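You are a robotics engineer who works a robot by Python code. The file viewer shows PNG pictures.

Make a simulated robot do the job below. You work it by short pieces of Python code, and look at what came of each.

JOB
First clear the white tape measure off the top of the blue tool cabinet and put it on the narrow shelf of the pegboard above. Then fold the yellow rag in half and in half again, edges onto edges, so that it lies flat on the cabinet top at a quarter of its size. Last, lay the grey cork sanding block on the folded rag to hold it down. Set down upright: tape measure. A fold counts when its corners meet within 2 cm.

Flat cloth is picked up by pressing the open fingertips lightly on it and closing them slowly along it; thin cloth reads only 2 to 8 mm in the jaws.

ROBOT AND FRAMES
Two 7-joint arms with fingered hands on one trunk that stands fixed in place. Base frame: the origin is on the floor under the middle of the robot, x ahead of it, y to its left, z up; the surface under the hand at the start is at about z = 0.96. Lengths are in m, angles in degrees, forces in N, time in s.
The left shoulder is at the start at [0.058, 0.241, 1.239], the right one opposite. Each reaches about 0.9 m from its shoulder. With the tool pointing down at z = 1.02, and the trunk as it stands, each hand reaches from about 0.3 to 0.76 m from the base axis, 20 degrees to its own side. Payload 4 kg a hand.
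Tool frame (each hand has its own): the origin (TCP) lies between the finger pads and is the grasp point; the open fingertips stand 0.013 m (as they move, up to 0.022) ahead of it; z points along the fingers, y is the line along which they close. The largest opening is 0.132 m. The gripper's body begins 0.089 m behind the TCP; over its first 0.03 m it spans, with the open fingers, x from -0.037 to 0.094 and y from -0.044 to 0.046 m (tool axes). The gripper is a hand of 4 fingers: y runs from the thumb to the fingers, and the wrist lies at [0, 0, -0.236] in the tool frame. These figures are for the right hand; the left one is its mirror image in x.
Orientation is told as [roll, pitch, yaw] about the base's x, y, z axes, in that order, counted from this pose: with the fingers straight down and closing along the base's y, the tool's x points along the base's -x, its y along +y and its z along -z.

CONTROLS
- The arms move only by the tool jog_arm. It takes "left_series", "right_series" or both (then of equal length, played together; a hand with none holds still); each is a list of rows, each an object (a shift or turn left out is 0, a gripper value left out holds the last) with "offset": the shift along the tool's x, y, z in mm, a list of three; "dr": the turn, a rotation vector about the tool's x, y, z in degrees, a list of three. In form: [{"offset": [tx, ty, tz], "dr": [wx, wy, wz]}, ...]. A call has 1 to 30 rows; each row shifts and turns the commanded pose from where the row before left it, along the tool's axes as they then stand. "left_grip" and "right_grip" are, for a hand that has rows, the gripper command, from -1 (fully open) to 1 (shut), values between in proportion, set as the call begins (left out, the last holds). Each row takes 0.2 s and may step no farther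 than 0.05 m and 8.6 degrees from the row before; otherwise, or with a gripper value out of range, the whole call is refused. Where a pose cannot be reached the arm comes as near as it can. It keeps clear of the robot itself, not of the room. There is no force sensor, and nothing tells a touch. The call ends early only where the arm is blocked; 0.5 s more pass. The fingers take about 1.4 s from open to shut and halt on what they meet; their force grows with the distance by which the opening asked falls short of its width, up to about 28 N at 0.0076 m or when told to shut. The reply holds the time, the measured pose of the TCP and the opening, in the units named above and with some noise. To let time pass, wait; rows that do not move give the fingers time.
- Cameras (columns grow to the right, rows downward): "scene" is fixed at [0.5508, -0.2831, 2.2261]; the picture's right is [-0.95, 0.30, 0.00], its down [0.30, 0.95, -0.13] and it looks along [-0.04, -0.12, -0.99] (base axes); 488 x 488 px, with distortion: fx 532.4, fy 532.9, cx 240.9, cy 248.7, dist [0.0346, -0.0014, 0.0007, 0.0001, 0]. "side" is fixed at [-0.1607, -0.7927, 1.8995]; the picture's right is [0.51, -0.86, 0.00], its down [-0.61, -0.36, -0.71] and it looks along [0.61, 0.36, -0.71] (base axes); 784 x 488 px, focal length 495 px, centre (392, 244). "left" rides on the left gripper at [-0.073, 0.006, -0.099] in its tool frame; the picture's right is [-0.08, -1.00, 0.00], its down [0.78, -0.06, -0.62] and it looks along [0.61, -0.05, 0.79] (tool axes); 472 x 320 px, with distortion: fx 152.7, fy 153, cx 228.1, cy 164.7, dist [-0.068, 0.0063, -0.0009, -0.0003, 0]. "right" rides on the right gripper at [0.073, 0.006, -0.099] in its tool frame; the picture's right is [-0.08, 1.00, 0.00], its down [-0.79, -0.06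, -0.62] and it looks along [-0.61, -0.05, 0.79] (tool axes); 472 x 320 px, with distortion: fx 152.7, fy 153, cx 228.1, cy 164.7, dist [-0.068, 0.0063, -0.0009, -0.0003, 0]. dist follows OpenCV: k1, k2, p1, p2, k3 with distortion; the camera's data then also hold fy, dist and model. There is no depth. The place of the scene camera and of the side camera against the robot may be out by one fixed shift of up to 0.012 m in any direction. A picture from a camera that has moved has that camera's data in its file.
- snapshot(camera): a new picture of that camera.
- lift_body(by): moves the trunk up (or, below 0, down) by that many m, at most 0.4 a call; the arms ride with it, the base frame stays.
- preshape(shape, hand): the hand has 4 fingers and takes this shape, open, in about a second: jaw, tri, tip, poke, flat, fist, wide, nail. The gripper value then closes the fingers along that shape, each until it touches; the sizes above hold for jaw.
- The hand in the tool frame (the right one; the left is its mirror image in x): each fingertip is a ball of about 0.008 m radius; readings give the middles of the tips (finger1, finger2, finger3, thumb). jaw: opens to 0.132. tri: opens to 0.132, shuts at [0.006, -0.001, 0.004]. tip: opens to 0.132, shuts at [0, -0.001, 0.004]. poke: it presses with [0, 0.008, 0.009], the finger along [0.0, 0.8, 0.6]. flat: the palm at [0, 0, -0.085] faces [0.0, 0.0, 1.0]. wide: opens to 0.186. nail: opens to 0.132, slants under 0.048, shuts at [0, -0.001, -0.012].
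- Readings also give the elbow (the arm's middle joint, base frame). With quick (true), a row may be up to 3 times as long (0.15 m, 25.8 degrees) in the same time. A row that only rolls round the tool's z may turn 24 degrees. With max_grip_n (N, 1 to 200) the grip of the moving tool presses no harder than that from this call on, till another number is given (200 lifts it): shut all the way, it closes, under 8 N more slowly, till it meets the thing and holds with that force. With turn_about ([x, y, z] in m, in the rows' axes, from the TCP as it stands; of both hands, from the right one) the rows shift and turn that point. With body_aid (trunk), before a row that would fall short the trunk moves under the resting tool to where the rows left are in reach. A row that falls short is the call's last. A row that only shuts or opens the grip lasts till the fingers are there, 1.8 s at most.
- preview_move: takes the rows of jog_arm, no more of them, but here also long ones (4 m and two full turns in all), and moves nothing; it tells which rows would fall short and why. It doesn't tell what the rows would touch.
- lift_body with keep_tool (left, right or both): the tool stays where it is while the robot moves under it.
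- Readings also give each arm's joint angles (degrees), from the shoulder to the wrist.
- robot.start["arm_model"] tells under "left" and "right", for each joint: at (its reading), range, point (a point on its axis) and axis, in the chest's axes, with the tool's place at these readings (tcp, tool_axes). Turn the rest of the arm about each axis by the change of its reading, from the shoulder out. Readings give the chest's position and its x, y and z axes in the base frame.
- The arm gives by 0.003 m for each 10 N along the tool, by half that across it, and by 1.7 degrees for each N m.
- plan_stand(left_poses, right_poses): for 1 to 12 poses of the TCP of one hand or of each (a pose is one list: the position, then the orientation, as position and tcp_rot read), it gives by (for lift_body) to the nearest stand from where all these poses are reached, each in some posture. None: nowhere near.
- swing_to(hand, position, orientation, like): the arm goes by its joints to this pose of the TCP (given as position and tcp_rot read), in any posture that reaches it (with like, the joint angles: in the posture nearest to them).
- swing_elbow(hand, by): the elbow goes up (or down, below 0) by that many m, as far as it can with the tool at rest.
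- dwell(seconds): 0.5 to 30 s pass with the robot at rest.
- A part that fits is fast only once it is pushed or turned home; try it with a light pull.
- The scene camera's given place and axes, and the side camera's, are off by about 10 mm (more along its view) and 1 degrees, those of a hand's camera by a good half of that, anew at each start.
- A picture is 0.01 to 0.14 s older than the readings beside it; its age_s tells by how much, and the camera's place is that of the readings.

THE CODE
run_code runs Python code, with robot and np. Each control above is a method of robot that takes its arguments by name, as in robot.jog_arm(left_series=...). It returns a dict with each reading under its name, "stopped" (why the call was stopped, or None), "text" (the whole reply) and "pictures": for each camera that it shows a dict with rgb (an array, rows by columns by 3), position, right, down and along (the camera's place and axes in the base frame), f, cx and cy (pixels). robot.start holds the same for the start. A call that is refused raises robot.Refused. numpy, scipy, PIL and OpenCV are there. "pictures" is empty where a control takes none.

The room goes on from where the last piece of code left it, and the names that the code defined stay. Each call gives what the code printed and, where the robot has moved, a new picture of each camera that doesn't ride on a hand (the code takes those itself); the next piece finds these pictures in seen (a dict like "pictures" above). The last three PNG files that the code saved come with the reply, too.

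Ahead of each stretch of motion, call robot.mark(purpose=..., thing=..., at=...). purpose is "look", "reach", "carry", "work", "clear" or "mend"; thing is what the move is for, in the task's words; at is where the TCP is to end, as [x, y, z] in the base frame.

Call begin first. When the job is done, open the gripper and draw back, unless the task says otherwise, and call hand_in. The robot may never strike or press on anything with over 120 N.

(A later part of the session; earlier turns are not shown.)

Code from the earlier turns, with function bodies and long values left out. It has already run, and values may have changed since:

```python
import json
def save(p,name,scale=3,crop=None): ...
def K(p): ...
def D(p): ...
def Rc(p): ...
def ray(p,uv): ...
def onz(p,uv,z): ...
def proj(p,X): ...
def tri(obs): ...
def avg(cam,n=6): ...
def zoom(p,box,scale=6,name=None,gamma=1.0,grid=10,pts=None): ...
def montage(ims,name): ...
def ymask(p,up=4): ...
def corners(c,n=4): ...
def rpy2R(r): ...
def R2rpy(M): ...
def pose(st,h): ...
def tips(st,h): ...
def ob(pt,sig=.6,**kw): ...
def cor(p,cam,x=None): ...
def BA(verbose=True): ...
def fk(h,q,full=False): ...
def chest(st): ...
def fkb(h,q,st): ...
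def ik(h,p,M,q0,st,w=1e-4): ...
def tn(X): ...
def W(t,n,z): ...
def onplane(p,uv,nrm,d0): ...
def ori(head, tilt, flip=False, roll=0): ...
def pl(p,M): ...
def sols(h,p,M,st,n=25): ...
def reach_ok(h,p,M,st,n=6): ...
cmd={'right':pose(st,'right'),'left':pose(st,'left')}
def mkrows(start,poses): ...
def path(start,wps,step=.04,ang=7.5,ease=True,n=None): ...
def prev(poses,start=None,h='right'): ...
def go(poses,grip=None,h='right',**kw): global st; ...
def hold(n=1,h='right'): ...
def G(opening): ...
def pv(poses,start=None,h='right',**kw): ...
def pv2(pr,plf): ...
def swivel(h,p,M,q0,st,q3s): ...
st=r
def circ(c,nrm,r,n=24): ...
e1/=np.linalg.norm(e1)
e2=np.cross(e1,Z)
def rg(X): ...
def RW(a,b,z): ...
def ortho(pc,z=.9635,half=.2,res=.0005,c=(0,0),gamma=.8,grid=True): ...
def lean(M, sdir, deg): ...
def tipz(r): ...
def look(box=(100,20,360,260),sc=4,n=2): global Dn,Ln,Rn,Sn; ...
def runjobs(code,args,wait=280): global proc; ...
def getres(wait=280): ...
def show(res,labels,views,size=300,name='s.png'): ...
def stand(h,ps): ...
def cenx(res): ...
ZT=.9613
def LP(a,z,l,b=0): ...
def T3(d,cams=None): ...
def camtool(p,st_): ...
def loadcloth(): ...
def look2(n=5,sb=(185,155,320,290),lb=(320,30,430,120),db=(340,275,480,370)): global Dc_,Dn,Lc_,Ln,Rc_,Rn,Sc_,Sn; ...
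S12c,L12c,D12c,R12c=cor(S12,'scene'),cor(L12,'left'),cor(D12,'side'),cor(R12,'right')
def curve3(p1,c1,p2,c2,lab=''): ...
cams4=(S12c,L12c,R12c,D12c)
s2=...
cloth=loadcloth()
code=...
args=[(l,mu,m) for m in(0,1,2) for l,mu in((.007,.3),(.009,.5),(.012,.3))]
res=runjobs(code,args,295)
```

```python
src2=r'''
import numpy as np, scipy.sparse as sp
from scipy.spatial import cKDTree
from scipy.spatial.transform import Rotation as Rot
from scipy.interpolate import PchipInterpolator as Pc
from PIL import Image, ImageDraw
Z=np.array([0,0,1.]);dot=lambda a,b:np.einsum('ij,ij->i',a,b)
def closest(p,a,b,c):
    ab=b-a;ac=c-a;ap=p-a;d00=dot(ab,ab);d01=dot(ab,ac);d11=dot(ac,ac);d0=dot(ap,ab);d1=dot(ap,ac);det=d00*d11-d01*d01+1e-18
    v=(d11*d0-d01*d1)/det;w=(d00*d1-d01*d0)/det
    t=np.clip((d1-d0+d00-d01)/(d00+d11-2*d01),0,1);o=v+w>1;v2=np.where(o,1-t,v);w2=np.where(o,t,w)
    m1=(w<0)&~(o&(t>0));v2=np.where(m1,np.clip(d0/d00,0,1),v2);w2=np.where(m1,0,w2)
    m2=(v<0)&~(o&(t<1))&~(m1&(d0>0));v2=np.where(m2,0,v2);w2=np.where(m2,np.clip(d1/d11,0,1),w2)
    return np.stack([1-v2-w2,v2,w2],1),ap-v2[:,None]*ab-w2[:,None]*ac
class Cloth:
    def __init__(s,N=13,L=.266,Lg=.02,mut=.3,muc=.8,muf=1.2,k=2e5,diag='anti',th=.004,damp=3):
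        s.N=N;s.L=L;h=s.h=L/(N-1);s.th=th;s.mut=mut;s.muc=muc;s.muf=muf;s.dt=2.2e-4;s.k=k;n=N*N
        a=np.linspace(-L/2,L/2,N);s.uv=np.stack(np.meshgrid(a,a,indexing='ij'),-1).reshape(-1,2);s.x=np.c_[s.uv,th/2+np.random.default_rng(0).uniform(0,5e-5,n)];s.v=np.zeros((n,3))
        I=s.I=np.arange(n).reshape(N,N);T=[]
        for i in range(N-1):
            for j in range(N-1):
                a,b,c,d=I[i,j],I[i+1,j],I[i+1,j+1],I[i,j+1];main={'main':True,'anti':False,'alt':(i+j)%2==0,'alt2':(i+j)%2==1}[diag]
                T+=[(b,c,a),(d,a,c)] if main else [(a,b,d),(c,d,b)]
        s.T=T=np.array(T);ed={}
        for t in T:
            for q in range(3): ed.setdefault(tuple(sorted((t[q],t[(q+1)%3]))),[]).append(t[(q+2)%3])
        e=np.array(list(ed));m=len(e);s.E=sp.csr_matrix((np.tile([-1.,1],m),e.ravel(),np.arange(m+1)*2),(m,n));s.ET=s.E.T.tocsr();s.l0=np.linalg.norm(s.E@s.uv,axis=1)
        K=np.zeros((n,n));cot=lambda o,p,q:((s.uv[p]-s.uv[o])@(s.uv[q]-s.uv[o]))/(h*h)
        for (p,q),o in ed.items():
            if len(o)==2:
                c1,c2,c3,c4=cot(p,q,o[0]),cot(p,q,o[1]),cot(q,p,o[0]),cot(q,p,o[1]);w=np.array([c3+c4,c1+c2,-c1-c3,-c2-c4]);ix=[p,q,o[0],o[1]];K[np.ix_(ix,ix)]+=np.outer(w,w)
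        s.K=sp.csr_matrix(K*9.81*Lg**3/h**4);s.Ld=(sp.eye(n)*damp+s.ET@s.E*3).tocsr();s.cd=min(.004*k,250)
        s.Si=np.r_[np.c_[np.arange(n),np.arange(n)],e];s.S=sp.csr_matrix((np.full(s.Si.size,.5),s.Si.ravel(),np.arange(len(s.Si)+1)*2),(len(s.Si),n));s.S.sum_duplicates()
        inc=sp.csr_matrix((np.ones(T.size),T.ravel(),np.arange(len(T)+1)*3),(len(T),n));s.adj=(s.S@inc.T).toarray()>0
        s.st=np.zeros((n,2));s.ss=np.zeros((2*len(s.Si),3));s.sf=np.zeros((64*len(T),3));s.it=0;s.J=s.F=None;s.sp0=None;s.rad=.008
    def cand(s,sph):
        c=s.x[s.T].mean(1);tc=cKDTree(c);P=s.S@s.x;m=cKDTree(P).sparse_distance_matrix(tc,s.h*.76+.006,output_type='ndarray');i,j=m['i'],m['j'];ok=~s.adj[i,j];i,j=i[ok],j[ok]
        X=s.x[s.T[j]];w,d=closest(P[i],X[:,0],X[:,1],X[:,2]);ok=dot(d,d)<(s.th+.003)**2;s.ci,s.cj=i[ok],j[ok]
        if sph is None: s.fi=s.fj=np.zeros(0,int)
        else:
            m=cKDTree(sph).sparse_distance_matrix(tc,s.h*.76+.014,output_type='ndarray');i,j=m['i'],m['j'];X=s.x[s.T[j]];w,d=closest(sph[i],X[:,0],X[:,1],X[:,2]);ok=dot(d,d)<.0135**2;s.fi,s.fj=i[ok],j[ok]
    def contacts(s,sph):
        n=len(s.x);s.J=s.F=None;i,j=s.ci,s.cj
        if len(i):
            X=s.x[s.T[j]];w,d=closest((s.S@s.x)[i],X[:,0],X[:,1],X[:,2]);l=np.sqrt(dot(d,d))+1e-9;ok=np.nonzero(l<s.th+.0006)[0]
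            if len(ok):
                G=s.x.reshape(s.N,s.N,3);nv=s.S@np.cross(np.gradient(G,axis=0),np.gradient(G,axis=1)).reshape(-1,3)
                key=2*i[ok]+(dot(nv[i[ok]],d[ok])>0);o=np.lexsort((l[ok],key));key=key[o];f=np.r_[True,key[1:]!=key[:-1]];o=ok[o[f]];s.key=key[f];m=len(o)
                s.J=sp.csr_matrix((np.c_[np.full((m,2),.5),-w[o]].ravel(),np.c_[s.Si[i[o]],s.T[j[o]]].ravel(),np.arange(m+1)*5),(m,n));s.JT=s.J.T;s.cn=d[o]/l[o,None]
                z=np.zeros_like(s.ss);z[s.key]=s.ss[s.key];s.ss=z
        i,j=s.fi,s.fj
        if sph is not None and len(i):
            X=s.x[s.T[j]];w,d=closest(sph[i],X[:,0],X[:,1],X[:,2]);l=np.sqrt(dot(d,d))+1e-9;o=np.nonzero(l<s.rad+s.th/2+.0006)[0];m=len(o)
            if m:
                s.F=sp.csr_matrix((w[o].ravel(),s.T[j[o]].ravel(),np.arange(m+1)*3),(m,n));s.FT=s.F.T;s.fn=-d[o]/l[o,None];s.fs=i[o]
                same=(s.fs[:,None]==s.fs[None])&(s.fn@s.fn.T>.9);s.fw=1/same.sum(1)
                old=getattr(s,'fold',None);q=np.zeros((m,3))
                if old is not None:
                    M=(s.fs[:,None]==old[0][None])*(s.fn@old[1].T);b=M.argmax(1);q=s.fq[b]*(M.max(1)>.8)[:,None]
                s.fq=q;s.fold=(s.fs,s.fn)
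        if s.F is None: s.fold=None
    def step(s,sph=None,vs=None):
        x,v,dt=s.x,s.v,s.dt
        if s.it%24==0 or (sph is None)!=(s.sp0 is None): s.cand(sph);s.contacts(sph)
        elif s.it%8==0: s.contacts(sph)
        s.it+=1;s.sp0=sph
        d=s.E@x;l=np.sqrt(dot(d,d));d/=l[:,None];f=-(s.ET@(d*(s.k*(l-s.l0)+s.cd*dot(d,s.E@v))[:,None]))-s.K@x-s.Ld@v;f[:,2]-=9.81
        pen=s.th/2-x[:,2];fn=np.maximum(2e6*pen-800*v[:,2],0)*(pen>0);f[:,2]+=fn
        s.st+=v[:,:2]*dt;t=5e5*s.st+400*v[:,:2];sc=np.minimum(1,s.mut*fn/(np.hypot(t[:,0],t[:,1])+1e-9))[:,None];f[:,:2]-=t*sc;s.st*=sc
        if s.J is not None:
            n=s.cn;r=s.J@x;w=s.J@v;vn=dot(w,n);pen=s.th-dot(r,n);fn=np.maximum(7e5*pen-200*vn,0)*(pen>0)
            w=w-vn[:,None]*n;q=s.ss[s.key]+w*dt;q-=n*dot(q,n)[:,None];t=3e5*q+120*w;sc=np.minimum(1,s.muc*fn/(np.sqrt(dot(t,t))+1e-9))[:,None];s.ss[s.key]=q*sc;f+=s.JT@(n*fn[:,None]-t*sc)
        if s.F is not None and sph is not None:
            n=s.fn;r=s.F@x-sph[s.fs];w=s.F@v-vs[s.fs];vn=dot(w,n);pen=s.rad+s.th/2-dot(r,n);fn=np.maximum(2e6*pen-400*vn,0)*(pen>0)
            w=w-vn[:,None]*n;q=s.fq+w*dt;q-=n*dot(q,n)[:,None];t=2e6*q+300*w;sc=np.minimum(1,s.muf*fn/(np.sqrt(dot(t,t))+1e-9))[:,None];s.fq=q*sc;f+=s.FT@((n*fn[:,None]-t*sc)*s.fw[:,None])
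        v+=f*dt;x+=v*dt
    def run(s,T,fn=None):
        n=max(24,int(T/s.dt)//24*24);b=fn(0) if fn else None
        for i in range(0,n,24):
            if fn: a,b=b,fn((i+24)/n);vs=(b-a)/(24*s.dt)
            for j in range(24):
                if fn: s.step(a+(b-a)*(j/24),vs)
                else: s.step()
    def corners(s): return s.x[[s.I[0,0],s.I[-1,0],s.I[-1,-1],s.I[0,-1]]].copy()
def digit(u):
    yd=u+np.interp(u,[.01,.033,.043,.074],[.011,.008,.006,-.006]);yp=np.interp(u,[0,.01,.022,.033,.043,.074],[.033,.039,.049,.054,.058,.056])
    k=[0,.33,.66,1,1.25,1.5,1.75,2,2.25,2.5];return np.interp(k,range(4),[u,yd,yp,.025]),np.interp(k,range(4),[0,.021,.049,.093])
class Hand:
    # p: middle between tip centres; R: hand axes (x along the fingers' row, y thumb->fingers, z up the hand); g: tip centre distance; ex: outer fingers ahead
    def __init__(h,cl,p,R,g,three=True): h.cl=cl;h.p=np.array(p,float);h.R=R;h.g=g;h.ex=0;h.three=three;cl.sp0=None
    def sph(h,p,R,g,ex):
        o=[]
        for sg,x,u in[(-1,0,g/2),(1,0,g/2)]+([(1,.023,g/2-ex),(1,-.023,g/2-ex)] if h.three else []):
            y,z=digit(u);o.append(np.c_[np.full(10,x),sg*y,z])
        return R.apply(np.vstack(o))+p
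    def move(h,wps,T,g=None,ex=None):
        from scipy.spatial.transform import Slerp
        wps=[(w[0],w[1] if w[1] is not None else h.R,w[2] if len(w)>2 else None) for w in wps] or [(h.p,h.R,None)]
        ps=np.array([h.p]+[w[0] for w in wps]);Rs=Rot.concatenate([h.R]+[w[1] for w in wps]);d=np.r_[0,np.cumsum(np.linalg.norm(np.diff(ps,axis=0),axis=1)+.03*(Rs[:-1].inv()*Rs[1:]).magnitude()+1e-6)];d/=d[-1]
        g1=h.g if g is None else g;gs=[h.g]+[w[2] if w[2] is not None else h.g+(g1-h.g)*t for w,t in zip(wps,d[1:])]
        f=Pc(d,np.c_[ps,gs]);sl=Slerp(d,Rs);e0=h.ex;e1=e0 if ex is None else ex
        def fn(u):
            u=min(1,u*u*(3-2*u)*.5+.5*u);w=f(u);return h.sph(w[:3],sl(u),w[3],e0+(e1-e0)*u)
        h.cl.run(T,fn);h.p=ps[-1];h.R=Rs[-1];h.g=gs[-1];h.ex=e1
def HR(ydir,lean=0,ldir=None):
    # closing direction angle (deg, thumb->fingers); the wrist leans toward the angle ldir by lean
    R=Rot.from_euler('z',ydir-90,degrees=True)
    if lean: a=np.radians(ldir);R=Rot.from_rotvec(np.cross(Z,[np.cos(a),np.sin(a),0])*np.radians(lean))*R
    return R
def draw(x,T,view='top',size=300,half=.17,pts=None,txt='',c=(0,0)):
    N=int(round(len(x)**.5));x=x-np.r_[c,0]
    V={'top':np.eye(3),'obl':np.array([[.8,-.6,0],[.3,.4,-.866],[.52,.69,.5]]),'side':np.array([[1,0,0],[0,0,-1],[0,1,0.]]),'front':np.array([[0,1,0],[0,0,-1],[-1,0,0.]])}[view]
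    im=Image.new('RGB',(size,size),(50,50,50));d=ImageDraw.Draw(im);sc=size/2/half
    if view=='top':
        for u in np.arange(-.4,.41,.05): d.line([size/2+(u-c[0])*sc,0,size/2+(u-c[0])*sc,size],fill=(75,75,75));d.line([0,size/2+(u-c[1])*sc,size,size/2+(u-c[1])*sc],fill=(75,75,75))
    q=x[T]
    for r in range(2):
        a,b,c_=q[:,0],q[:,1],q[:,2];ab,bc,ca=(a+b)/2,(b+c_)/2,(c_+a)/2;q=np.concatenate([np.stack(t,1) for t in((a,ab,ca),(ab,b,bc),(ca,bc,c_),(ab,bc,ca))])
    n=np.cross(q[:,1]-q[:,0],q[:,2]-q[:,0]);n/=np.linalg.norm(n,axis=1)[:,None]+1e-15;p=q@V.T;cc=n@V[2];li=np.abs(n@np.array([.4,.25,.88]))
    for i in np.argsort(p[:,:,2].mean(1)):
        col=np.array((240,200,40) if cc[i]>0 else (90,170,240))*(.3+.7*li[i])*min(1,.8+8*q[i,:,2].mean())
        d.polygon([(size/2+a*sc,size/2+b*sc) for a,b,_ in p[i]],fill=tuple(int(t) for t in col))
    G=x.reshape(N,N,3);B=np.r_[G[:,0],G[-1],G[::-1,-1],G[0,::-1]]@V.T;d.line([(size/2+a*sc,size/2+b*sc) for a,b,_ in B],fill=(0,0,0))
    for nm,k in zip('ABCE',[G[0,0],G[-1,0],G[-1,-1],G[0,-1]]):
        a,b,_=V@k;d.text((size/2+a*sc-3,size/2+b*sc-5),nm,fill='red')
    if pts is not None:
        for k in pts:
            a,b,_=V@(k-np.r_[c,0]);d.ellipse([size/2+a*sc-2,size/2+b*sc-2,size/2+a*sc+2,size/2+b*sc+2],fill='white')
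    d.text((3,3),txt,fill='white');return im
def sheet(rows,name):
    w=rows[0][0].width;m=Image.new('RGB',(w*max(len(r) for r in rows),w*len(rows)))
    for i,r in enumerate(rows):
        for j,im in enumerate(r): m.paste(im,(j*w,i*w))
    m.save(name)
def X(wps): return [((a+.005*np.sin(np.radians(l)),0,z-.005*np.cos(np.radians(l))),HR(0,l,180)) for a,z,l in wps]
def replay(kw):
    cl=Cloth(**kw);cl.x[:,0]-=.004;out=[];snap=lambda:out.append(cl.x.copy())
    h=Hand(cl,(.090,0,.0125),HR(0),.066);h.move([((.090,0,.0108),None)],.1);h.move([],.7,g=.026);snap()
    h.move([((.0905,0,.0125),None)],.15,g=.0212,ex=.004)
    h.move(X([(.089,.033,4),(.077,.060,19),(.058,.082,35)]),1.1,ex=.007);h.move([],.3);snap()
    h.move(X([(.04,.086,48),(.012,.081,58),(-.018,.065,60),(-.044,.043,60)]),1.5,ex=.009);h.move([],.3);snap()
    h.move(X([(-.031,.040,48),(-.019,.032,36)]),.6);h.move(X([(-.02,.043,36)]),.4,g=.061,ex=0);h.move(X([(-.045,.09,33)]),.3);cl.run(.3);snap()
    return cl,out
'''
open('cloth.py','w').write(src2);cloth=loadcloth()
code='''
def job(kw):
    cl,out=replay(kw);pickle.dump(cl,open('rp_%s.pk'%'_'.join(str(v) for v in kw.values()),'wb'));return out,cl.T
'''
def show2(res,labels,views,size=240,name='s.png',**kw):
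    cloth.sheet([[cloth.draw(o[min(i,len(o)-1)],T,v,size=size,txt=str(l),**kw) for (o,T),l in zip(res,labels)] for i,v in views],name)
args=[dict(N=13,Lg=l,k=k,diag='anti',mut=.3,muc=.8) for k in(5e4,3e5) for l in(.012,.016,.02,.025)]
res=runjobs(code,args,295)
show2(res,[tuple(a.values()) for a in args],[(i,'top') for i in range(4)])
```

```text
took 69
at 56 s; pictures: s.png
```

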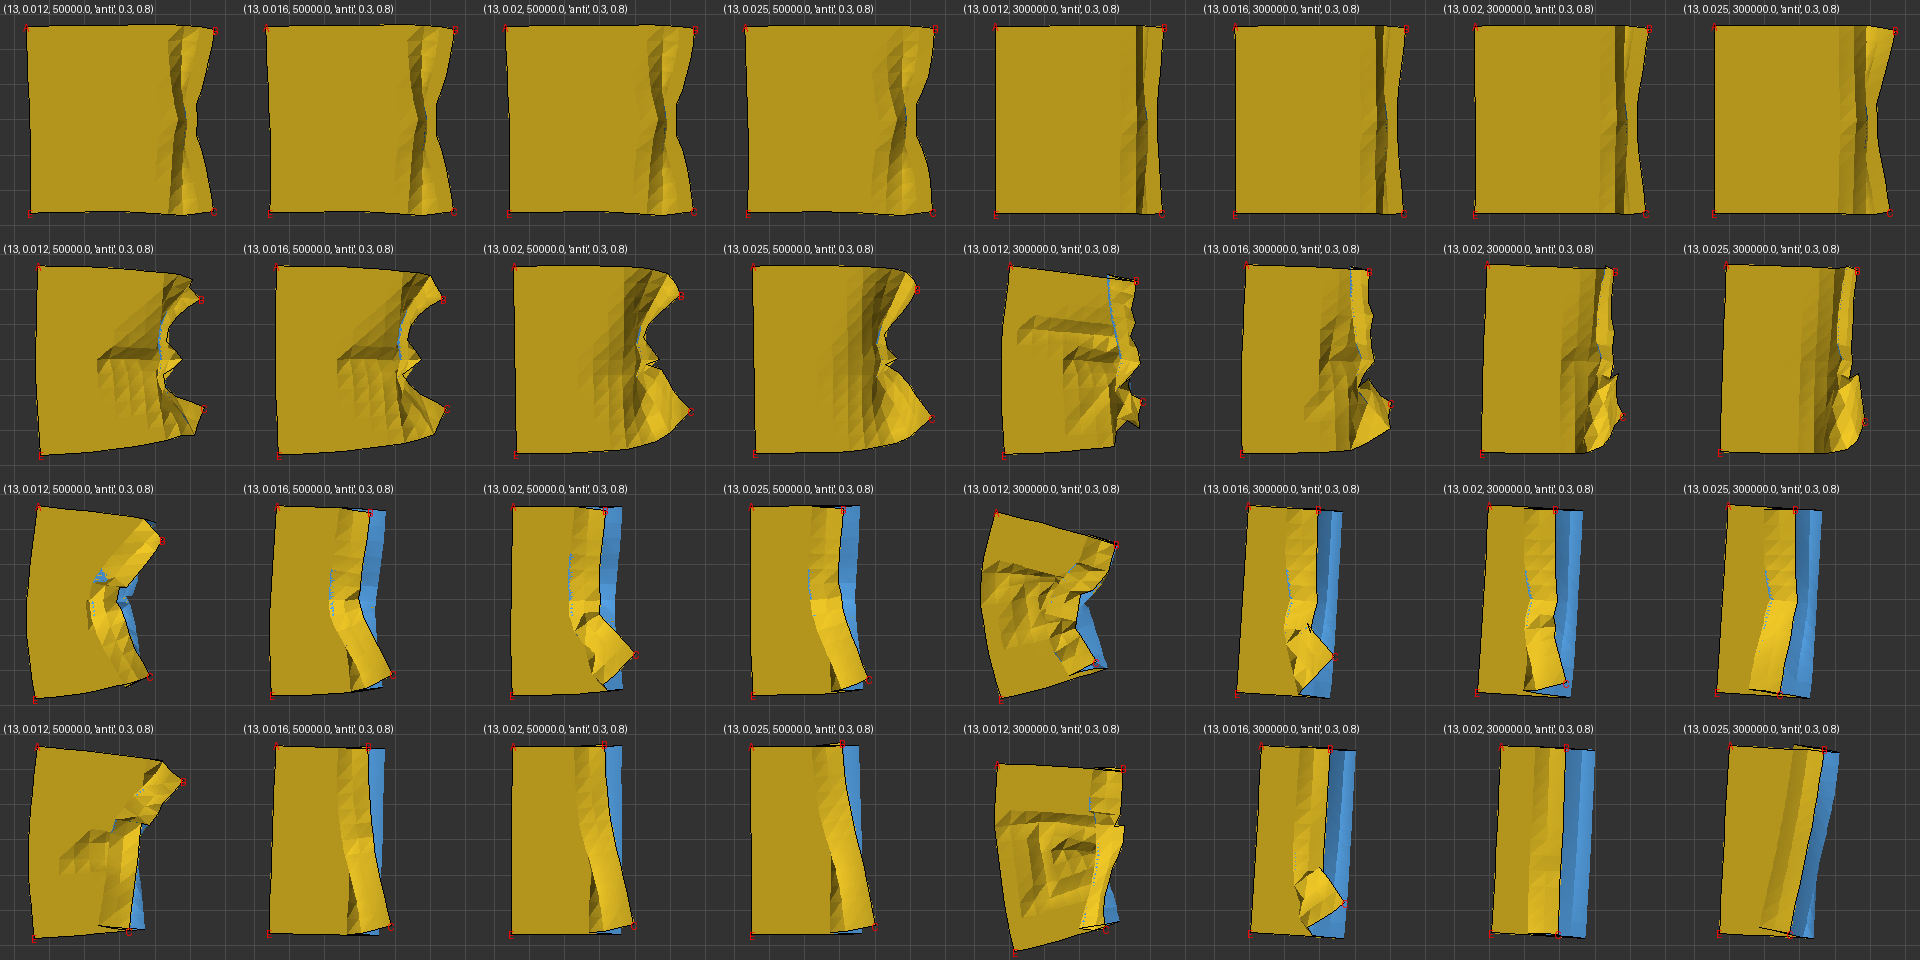

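```python
import inspect
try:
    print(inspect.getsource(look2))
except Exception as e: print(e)
look2()
print(cmd['right'])
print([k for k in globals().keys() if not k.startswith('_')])
```

```text
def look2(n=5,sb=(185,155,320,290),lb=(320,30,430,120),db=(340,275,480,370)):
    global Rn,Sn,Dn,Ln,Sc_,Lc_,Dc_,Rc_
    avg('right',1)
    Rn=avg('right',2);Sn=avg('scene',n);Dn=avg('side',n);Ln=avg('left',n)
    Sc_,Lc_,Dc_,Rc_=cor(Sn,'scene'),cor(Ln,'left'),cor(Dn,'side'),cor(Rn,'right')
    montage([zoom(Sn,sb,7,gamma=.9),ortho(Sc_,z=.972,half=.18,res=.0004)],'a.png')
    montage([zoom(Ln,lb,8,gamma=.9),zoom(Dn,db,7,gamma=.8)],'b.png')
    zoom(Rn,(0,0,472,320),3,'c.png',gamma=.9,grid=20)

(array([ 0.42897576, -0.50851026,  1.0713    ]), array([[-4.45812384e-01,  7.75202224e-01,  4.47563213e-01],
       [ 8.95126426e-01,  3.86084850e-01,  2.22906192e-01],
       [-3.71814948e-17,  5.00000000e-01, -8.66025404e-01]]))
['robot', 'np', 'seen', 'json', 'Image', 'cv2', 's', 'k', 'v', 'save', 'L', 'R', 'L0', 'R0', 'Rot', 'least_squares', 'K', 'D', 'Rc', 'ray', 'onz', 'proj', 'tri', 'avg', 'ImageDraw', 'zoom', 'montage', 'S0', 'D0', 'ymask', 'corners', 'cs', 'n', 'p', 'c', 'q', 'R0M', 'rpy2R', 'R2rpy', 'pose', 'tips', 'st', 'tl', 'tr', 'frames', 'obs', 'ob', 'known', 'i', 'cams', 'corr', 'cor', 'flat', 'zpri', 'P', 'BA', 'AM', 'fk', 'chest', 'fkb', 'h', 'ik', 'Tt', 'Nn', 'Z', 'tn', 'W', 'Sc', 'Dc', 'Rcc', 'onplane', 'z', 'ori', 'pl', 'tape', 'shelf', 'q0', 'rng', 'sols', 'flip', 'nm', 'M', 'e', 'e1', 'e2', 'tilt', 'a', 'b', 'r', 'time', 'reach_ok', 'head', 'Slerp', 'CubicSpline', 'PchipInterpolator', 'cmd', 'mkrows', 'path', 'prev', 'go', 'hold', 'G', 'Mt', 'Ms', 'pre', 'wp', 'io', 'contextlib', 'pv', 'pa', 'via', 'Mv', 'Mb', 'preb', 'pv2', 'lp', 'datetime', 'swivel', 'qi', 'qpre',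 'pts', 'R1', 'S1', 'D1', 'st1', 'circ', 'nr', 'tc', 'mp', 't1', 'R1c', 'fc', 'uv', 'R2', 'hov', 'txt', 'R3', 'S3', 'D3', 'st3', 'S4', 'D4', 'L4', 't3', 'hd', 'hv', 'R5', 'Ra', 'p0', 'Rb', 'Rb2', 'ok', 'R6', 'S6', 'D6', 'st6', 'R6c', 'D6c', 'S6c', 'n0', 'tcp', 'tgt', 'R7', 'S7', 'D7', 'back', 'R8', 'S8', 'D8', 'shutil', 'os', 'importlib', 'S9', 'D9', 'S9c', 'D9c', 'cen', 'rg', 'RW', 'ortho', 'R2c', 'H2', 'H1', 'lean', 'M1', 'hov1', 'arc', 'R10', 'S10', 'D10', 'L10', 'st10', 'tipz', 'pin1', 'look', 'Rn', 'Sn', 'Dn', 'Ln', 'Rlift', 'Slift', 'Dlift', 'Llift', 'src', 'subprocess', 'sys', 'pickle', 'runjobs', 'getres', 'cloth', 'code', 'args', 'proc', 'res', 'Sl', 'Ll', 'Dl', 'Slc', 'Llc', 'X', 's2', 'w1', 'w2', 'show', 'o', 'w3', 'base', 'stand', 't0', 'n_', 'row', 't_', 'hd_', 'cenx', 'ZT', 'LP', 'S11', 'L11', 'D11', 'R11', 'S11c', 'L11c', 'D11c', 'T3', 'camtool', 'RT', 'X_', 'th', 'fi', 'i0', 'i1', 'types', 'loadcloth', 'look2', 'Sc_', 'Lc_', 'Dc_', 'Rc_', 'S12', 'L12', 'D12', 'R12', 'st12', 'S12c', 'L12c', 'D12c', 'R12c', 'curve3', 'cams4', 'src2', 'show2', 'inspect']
at 56 s; pictures: a.png, b.png, c.png
```

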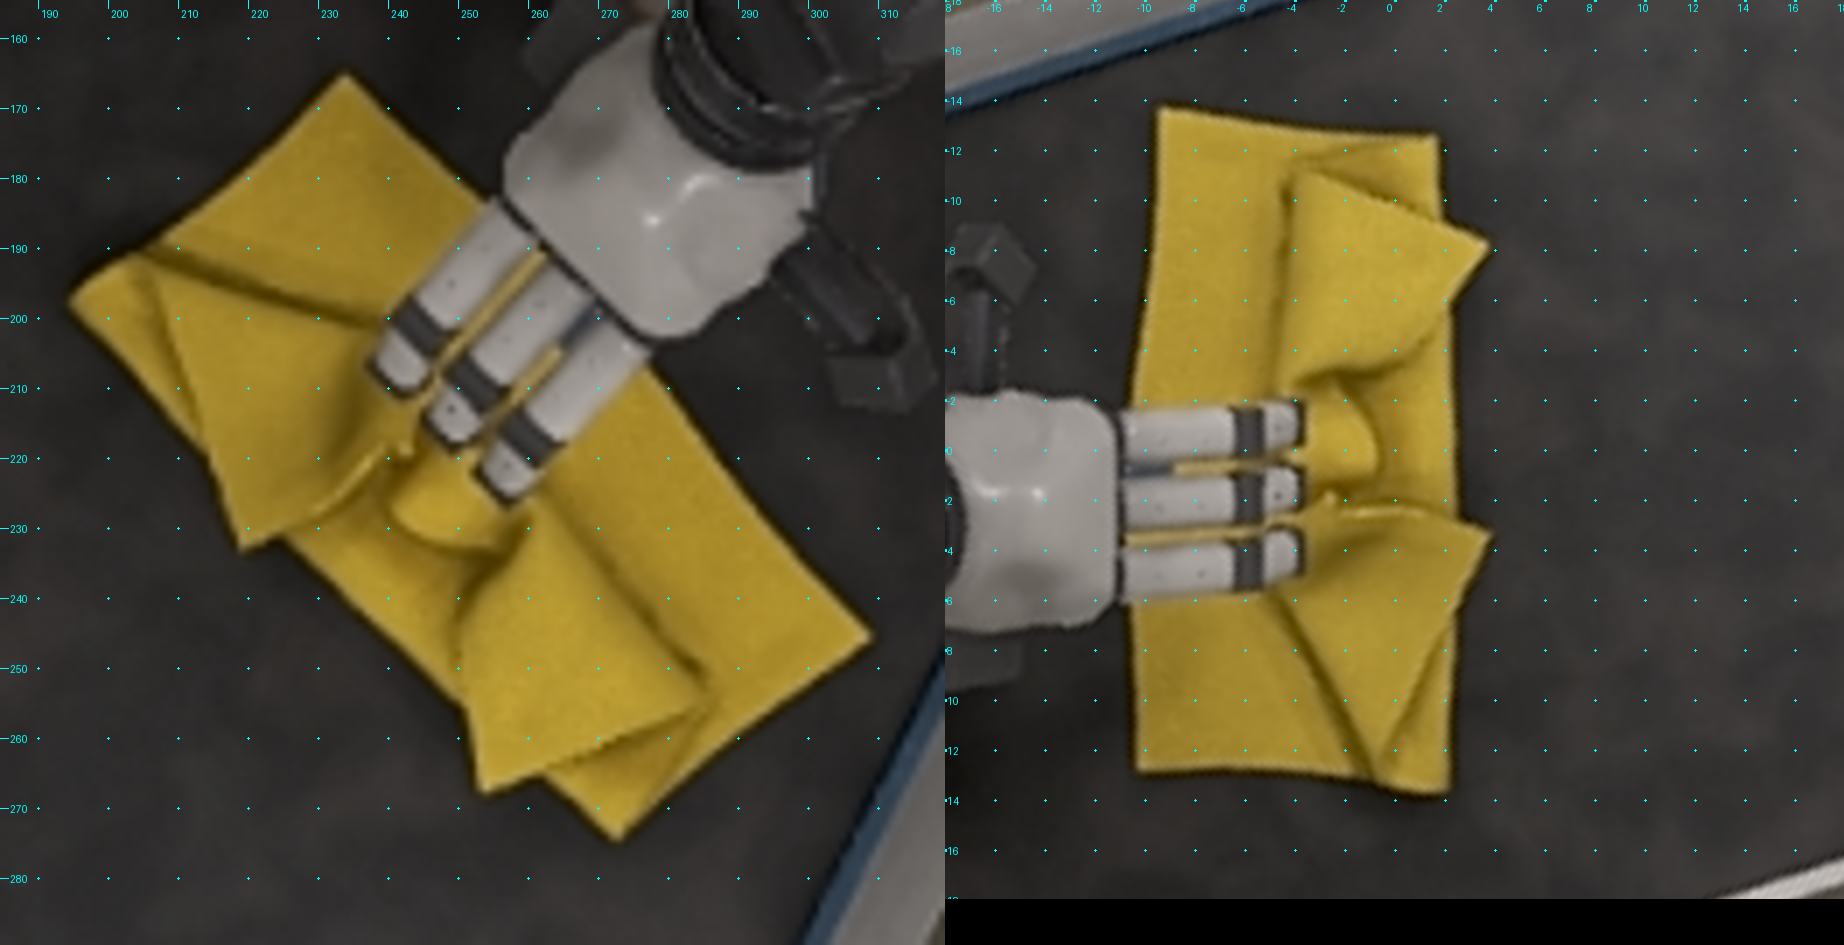

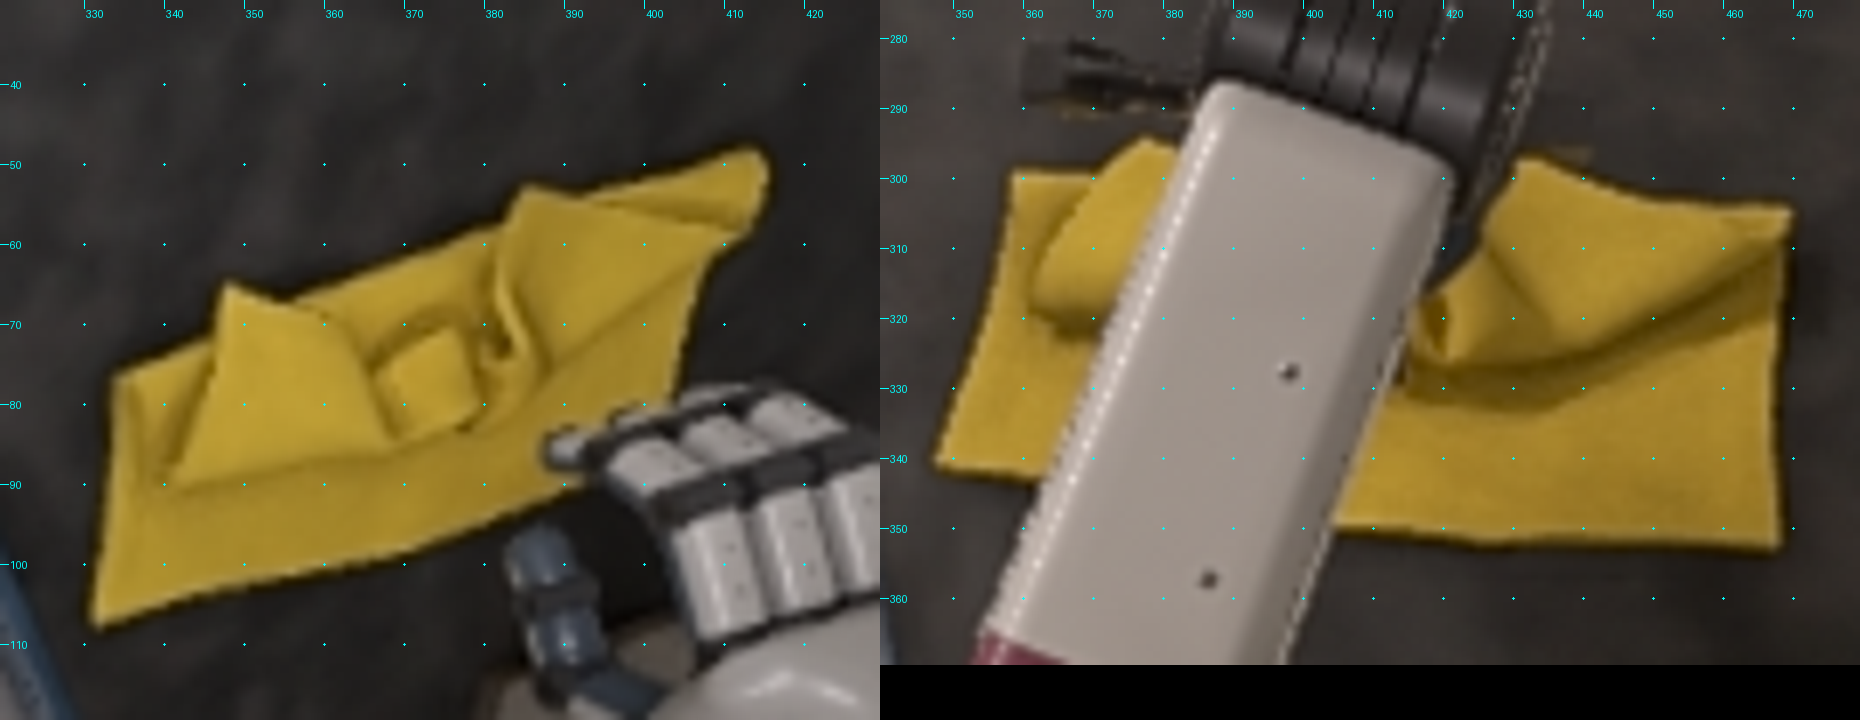

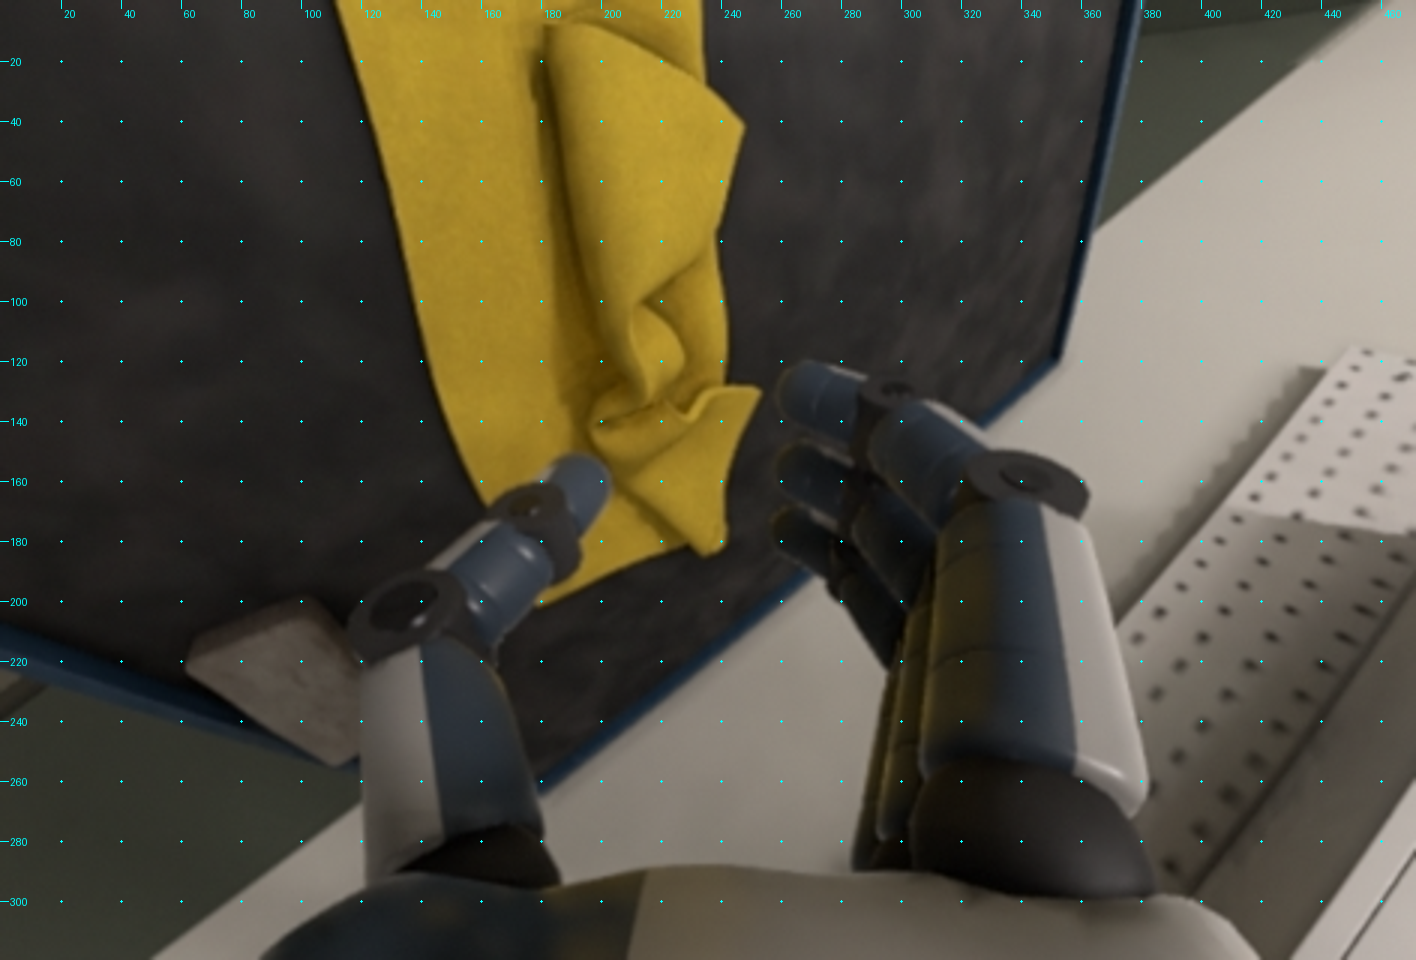

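```python
print(json.dumps(robot.start['arm_model']['right'],default=str)[:1500])
print({k:v for k,v in st.items() if k not in('pictures','text')})
```

```text
{"at": [169.6, -9.42, -60.07, 66.17, 16.8, -114.78, -141.97], "range": [[-66.0, 170.0], [-23.0, 147.0], [-147.0, 147.0], [2.0, 144.0], [-164.0, 164.0], [-115.0, 115.0], [-172.0, 172.0]], "point": [[0.02, -0.1702, 0.0], [0.02, -0.2412, 0.0], [0.0383, -0.2244, 0.0999], [0.0969, -0.2111, 0.3345], [0.1507, -0.2686, 0.4052], [0.2679, -0.4228, 0.4994], [0.2696, -0.4229, 0.4444]], "axis": [[0.0, -1.0, 0.0], [0.9836, 0.0, -0.1806], [0.1781, 0.1636, 0.9703], [0.8376, 0.4923, -0.2368], [0.5444, -0.716, 0.4371], [-0.7887, -0.6143, -0.0241], [0.0313, -0.001, -0.9995]], "slides": [false, false, false, false, false, false, false], "tcp": [0.2753, -0.4231, 0.2631], "tool_axes": [[-0.9995, 0.0022, -0.0313], [0.0022, 1.0, -0.001], [0.0313, -0.001, -0.9995]]}
{'stopped': None, 't': 56.0, 'left_position': [0.3882, -0.0015, 1.4419], 'left_tcp_rot': [0.0, 0.0, 0.0], 'left_opening': 0.1316, 'left_shape': 'jaw', 'left_fingertips': [[-0.0235, 0.0736, 0.005], [-0.0003, 0.0738, 0.0059], [0.0225, 0.074, 0.0051], [-0.0002, -0.0757, 0.0046]], 'left_joint angles': [166.5, -4.0, 45.0, 60.5, -8.2, -105.8, 132.3], 'left_elbow': [0.1673, 0.1973, 1.566], 'right_position': [0.4269, -0.5092, 1.0729], 'right_tcp_rot': [30.3, -0.1, -63.7], 'right_opening': 0.0448, 'right_shape': 'jaw', 'right_fingertips': [[0.0226, 0.03, 0.0049], [-0.0002, 0.0302, 0.005], [-0.0233, 0.0299, 0.005], [-0.0002, -0.0317, 0.0037]], 'right_joint angles': [133.4, 105.8, 63.6, 112.8, -85.7, -78.0, -17.1], 'right_elbow': [0.0148, -0.5775, 1.1864], "right joints allow a turn about the tool's z of": [190.0, -150.0], 'trunk travel left (down, up)': [-0.251, 0.1], 'chest position':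 [0.0372, -0.0002, 1.2412], 'chest axes': [[0.9996, 0.0, -0.0284], [0.0, 1.0, 0.0], [0.0284, 0.0, 0.9996]]}
at 56 s; pictures: none, as the robot has not moved
```

```python
def RD(a,b):
    v=a*e1+b*e2;return v/np.linalg.norm(v)
def HO(cy,ld=None,l=0):
    # cy: closing dir (thumb->fingers) as (a,b) in the rag frame; ld: where the wrist leans
    v=RD(*cy);M=ori(np.degrees(np.arctan2(v[1],v[0]))-90,0)
    return lean(M,RD(*ld),l) if l else M
def HP(a,b,h,cy,ld=None,l=0): return (RW(a,b,ZT+h),HO(cy,ld,l))
def ikp(poses,every=2):
    q=np.array(st['right_joint angles'])
    for i,(p,M) in enumerate(poses):
        q,e=ik('right',p,M,q,st)
        if i%every==0 or e>1e-3 or i==len(poses)-1:
            w=p-.236*M[:,2];print(i,q.round(0),round(e,4),'wrist d',np.linalg.norm(w-[.058,-.241,1.24]).round(3),'n',tn(w).round(3))
print(HO((1,0),(-1,0),30)-cmd['right'][1])
print('thumb under')
w=[HP(0,.02,.07,(.4,1)),HP(0,.025,.022,(0,1))]
p1=path(cmd['right'],w);w2=[HP(-.03,.06,.09,(-1,1),(-1,0),20),HP(-.095,.09,.025,(-1,0),(-1,0),45)]
p2=path(p1[-1],w2);ikp(p1+p2);print(pv(p1));
print('fingers under')
w=[HP(0,.02,.07,(.4,-1)),HP(0,.025,.022,(0,-1))]
p1=path(cmd['right'],w);w2=[HP(-.03,.06,.09,(1,-1),(-1,0),20),HP(-.095,.09,.025,(1,0),(-1,0),45)]
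p2=path(p1[-1],w2);ikp(p1+p2);print(pv(p1));
```

```text
[[ 1.11022302e-16  1.11022302e-16  0.00000000e+00]
 [ 1.11022302e-16 -2.22044605e-16  0.00000000e+00]
 [ 8.02587099e-17  0.00000000e+00  0.00000000e+00]]
thumb under
0 [133. 104.  63. 113. -86. -78. -13.] 0.0 wrist d 0.418 n [-0.16   0.626  1.278]
2 [132.  98.  62. 111. -89. -79.   4.] 0.0 wrist d 0.423 n [-0.125  0.632  1.285]
4 [130.  91.  60. 108. -90. -80.  20.] 0.0 wrist d 0.436 n [-0.09   0.643  1.288]
6 [128.  84.  58. 104. -88. -82.  35.] 0.0 wrist d 0.455 n [-0.058  0.659  1.286]
8 [126.  78.  56.  98. -85. -83.  47.] 0.0 wrist d 0.478 n [-0.031  0.678  1.279]
10 [123.  72.  55.  92. -81. -85.  58.] 0.0 wrist d 0.502 n [-0.011  0.699  1.268]
12 [120.  72.  53.  91. -82. -81.  71.] 0.0 wrist d 0.505 n [-0.011  0.702  1.24 ]
14 [118.  72.  52.  91. -82. -78.  79.] 0.0001 wrist d 0.507 n [-0.012  0.704  1.219]
16 [121.  75.  54.  91. -81. -79.  84.] 0.0 wrist d 0.507 n [-0.033  0.709  1.241]
18 [125.  80.  56.  91. -80. -80.  94.] 0.0 wrist d 0.505 n [-0.067  0.712  1.264]
20 [127.  85.  57.  93. -80. -79. 104.] 0.0 wrist d 0.499 n [-0.101  0.709  1.275]
22 [129.  90.  58.  95. -81. -76. 114.] 0.0 wrist d 0.493 n [-0.133  0.703  1.272]
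24 [129.  96.  58.  93. -78. -73. 119.] 0.0 wrist d 0.497 n [-0.175  0.707  1.255]
26 [129. 102.  58.  93. -75. -68. 123.] 0.0 wrist d 0.499 n [-0.218  0.702  1.224]
28 [129. 108.  56.  93. -71. -62. 127.] 0.0 wrist d 0.5 n [-0.26   0.691  1.182]
30 [129. 112.  53.  92. -69. -58. 128.] 0.0001 wrist d 0.502 n [-0.281  0.683  1.153]
every row is in reach
fingers under
0 [133. 104.  63. 111. -85. -78. -20.] 0.0001 wrist d 0.424 n [-0.162  0.632  1.278]
2 [132.  96.  60. 106. -81. -80. -32.] 0.0 wrist d 0.448 n [-0.134  0.657  1.285]
4 [131.  89.  58. 100. -79. -81. -44.] 0.0 wrist d 0.47 n [-0.102  0.678  1.288]
6 [129.  82.  56.  96. -78. -82. -56.] 0.0 wrist d 0.488 n [-0.07   0.693  1.286]
8 [126.  77.  55.  93. -78. -83. -68.] 0.0 wrist d 0.499 n [-0.039  0.7    1.279]
10 [124.  72.  53.  92. -81. -84. -78.] 0.0 wrist d 0.503 n [-0.011  0.699  1.268]
12 [121.  72.  53.  91. -81. -81. -93.] 0.0 wrist d 0.505 n [-0.011  0.702  1.24 ]
14 [ 118.   72.   52.   91.  -82.  -78. -101.] 0.0001 wrist d 0.507 n [-0.012  0.704  1.219]
16 [121.  75.  53.  91. -81. -79. -96.] 0.0 wrist d 0.507 n [-0.033  0.709  1.241]
18 [125.  80.  55.  91. -80. -80. -86.] 0.0 wrist d 0.505 n [-0.067  0.712  1.264]
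20 [128.  85.  57.  93. -80. -79. -76.] 0.0 wrist d 0.499 n [-0.101  0.709  1.275]
22 [129.  90.  58.  95. -81. -76. -66.] 0.0 wrist d 0.493 n [-0.133  0.703  1.272]
24 [130.  96.  58.  93. -78. -73. -61.] 0.0 wrist d 0.497 n [-0.175  0.707  1.255]
26 [130. 102.  57.  93. -75. -68. -56.] 0.0 wrist d 0.499 n [-0.218  0.702  1.224]
28 [130. 108.  55.  93. -72. -62. -53.] 0.0 wrist d 0.5 n [-0.26   0.691  1.182]
30 [130. 112.  53.  92. -70. -58. -52.] 0.0001 wrist d 0.502 n [-0.281  0.683  1.153]
every row is in reach
at 56 s; pictures: scene, side
```

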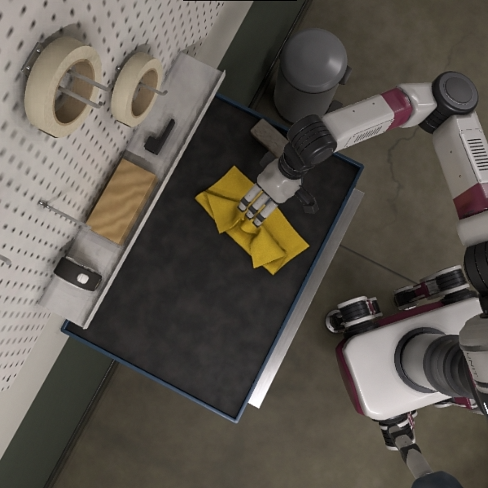

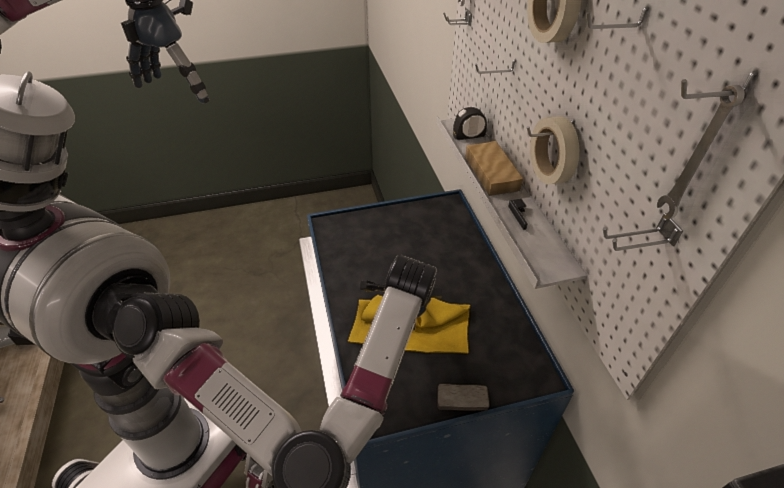

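```python
robot.mark(purpose="mend",thing="yellow rag (turned-back far corner)",at=RW(.002,.036,ZT+.062).round(4).tolist())
w=[HP(-.015,.028,.088,(.6,1),(-1,-.3),12),HP(.002,.036,.062,(0,1),(0,-1),5)]
ps=path(cmd['right'],w);print(len(ps),pv(ps))
go(ps);print(tipz(st))
look2()
R13,S13,L13,D13,st13=Rc_,Sc_,Lc_,Dc_,st
zoom(Rn,(120,40,340,240),7,'c.png',gamma=.9,grid=10)
```

```text
15 every row is in reach
t 59.4 stopped None pos [ 0.4967 -0.5148  1.0237] err mm [0.7 0.5 0.4] rot err [ 0.3  0.  -0.1] open 0.0448 q [123.3, 71.9, 52.9, 92.5, -85.7, -82.2, 81.1] elbow [0.1789, -0.5619, 1.2934] chest [0.0375, -0.0003, 1.2412]
[[0.0254, 0.0662, 1.0213], [0.0026, 0.0663, 1.0212], [-0.0205, 0.066, 1.0211], [0.0027, 0.0045, 1.0174]]
at 59 s; pictures: scene, side, a.png, b.png, c.png
```

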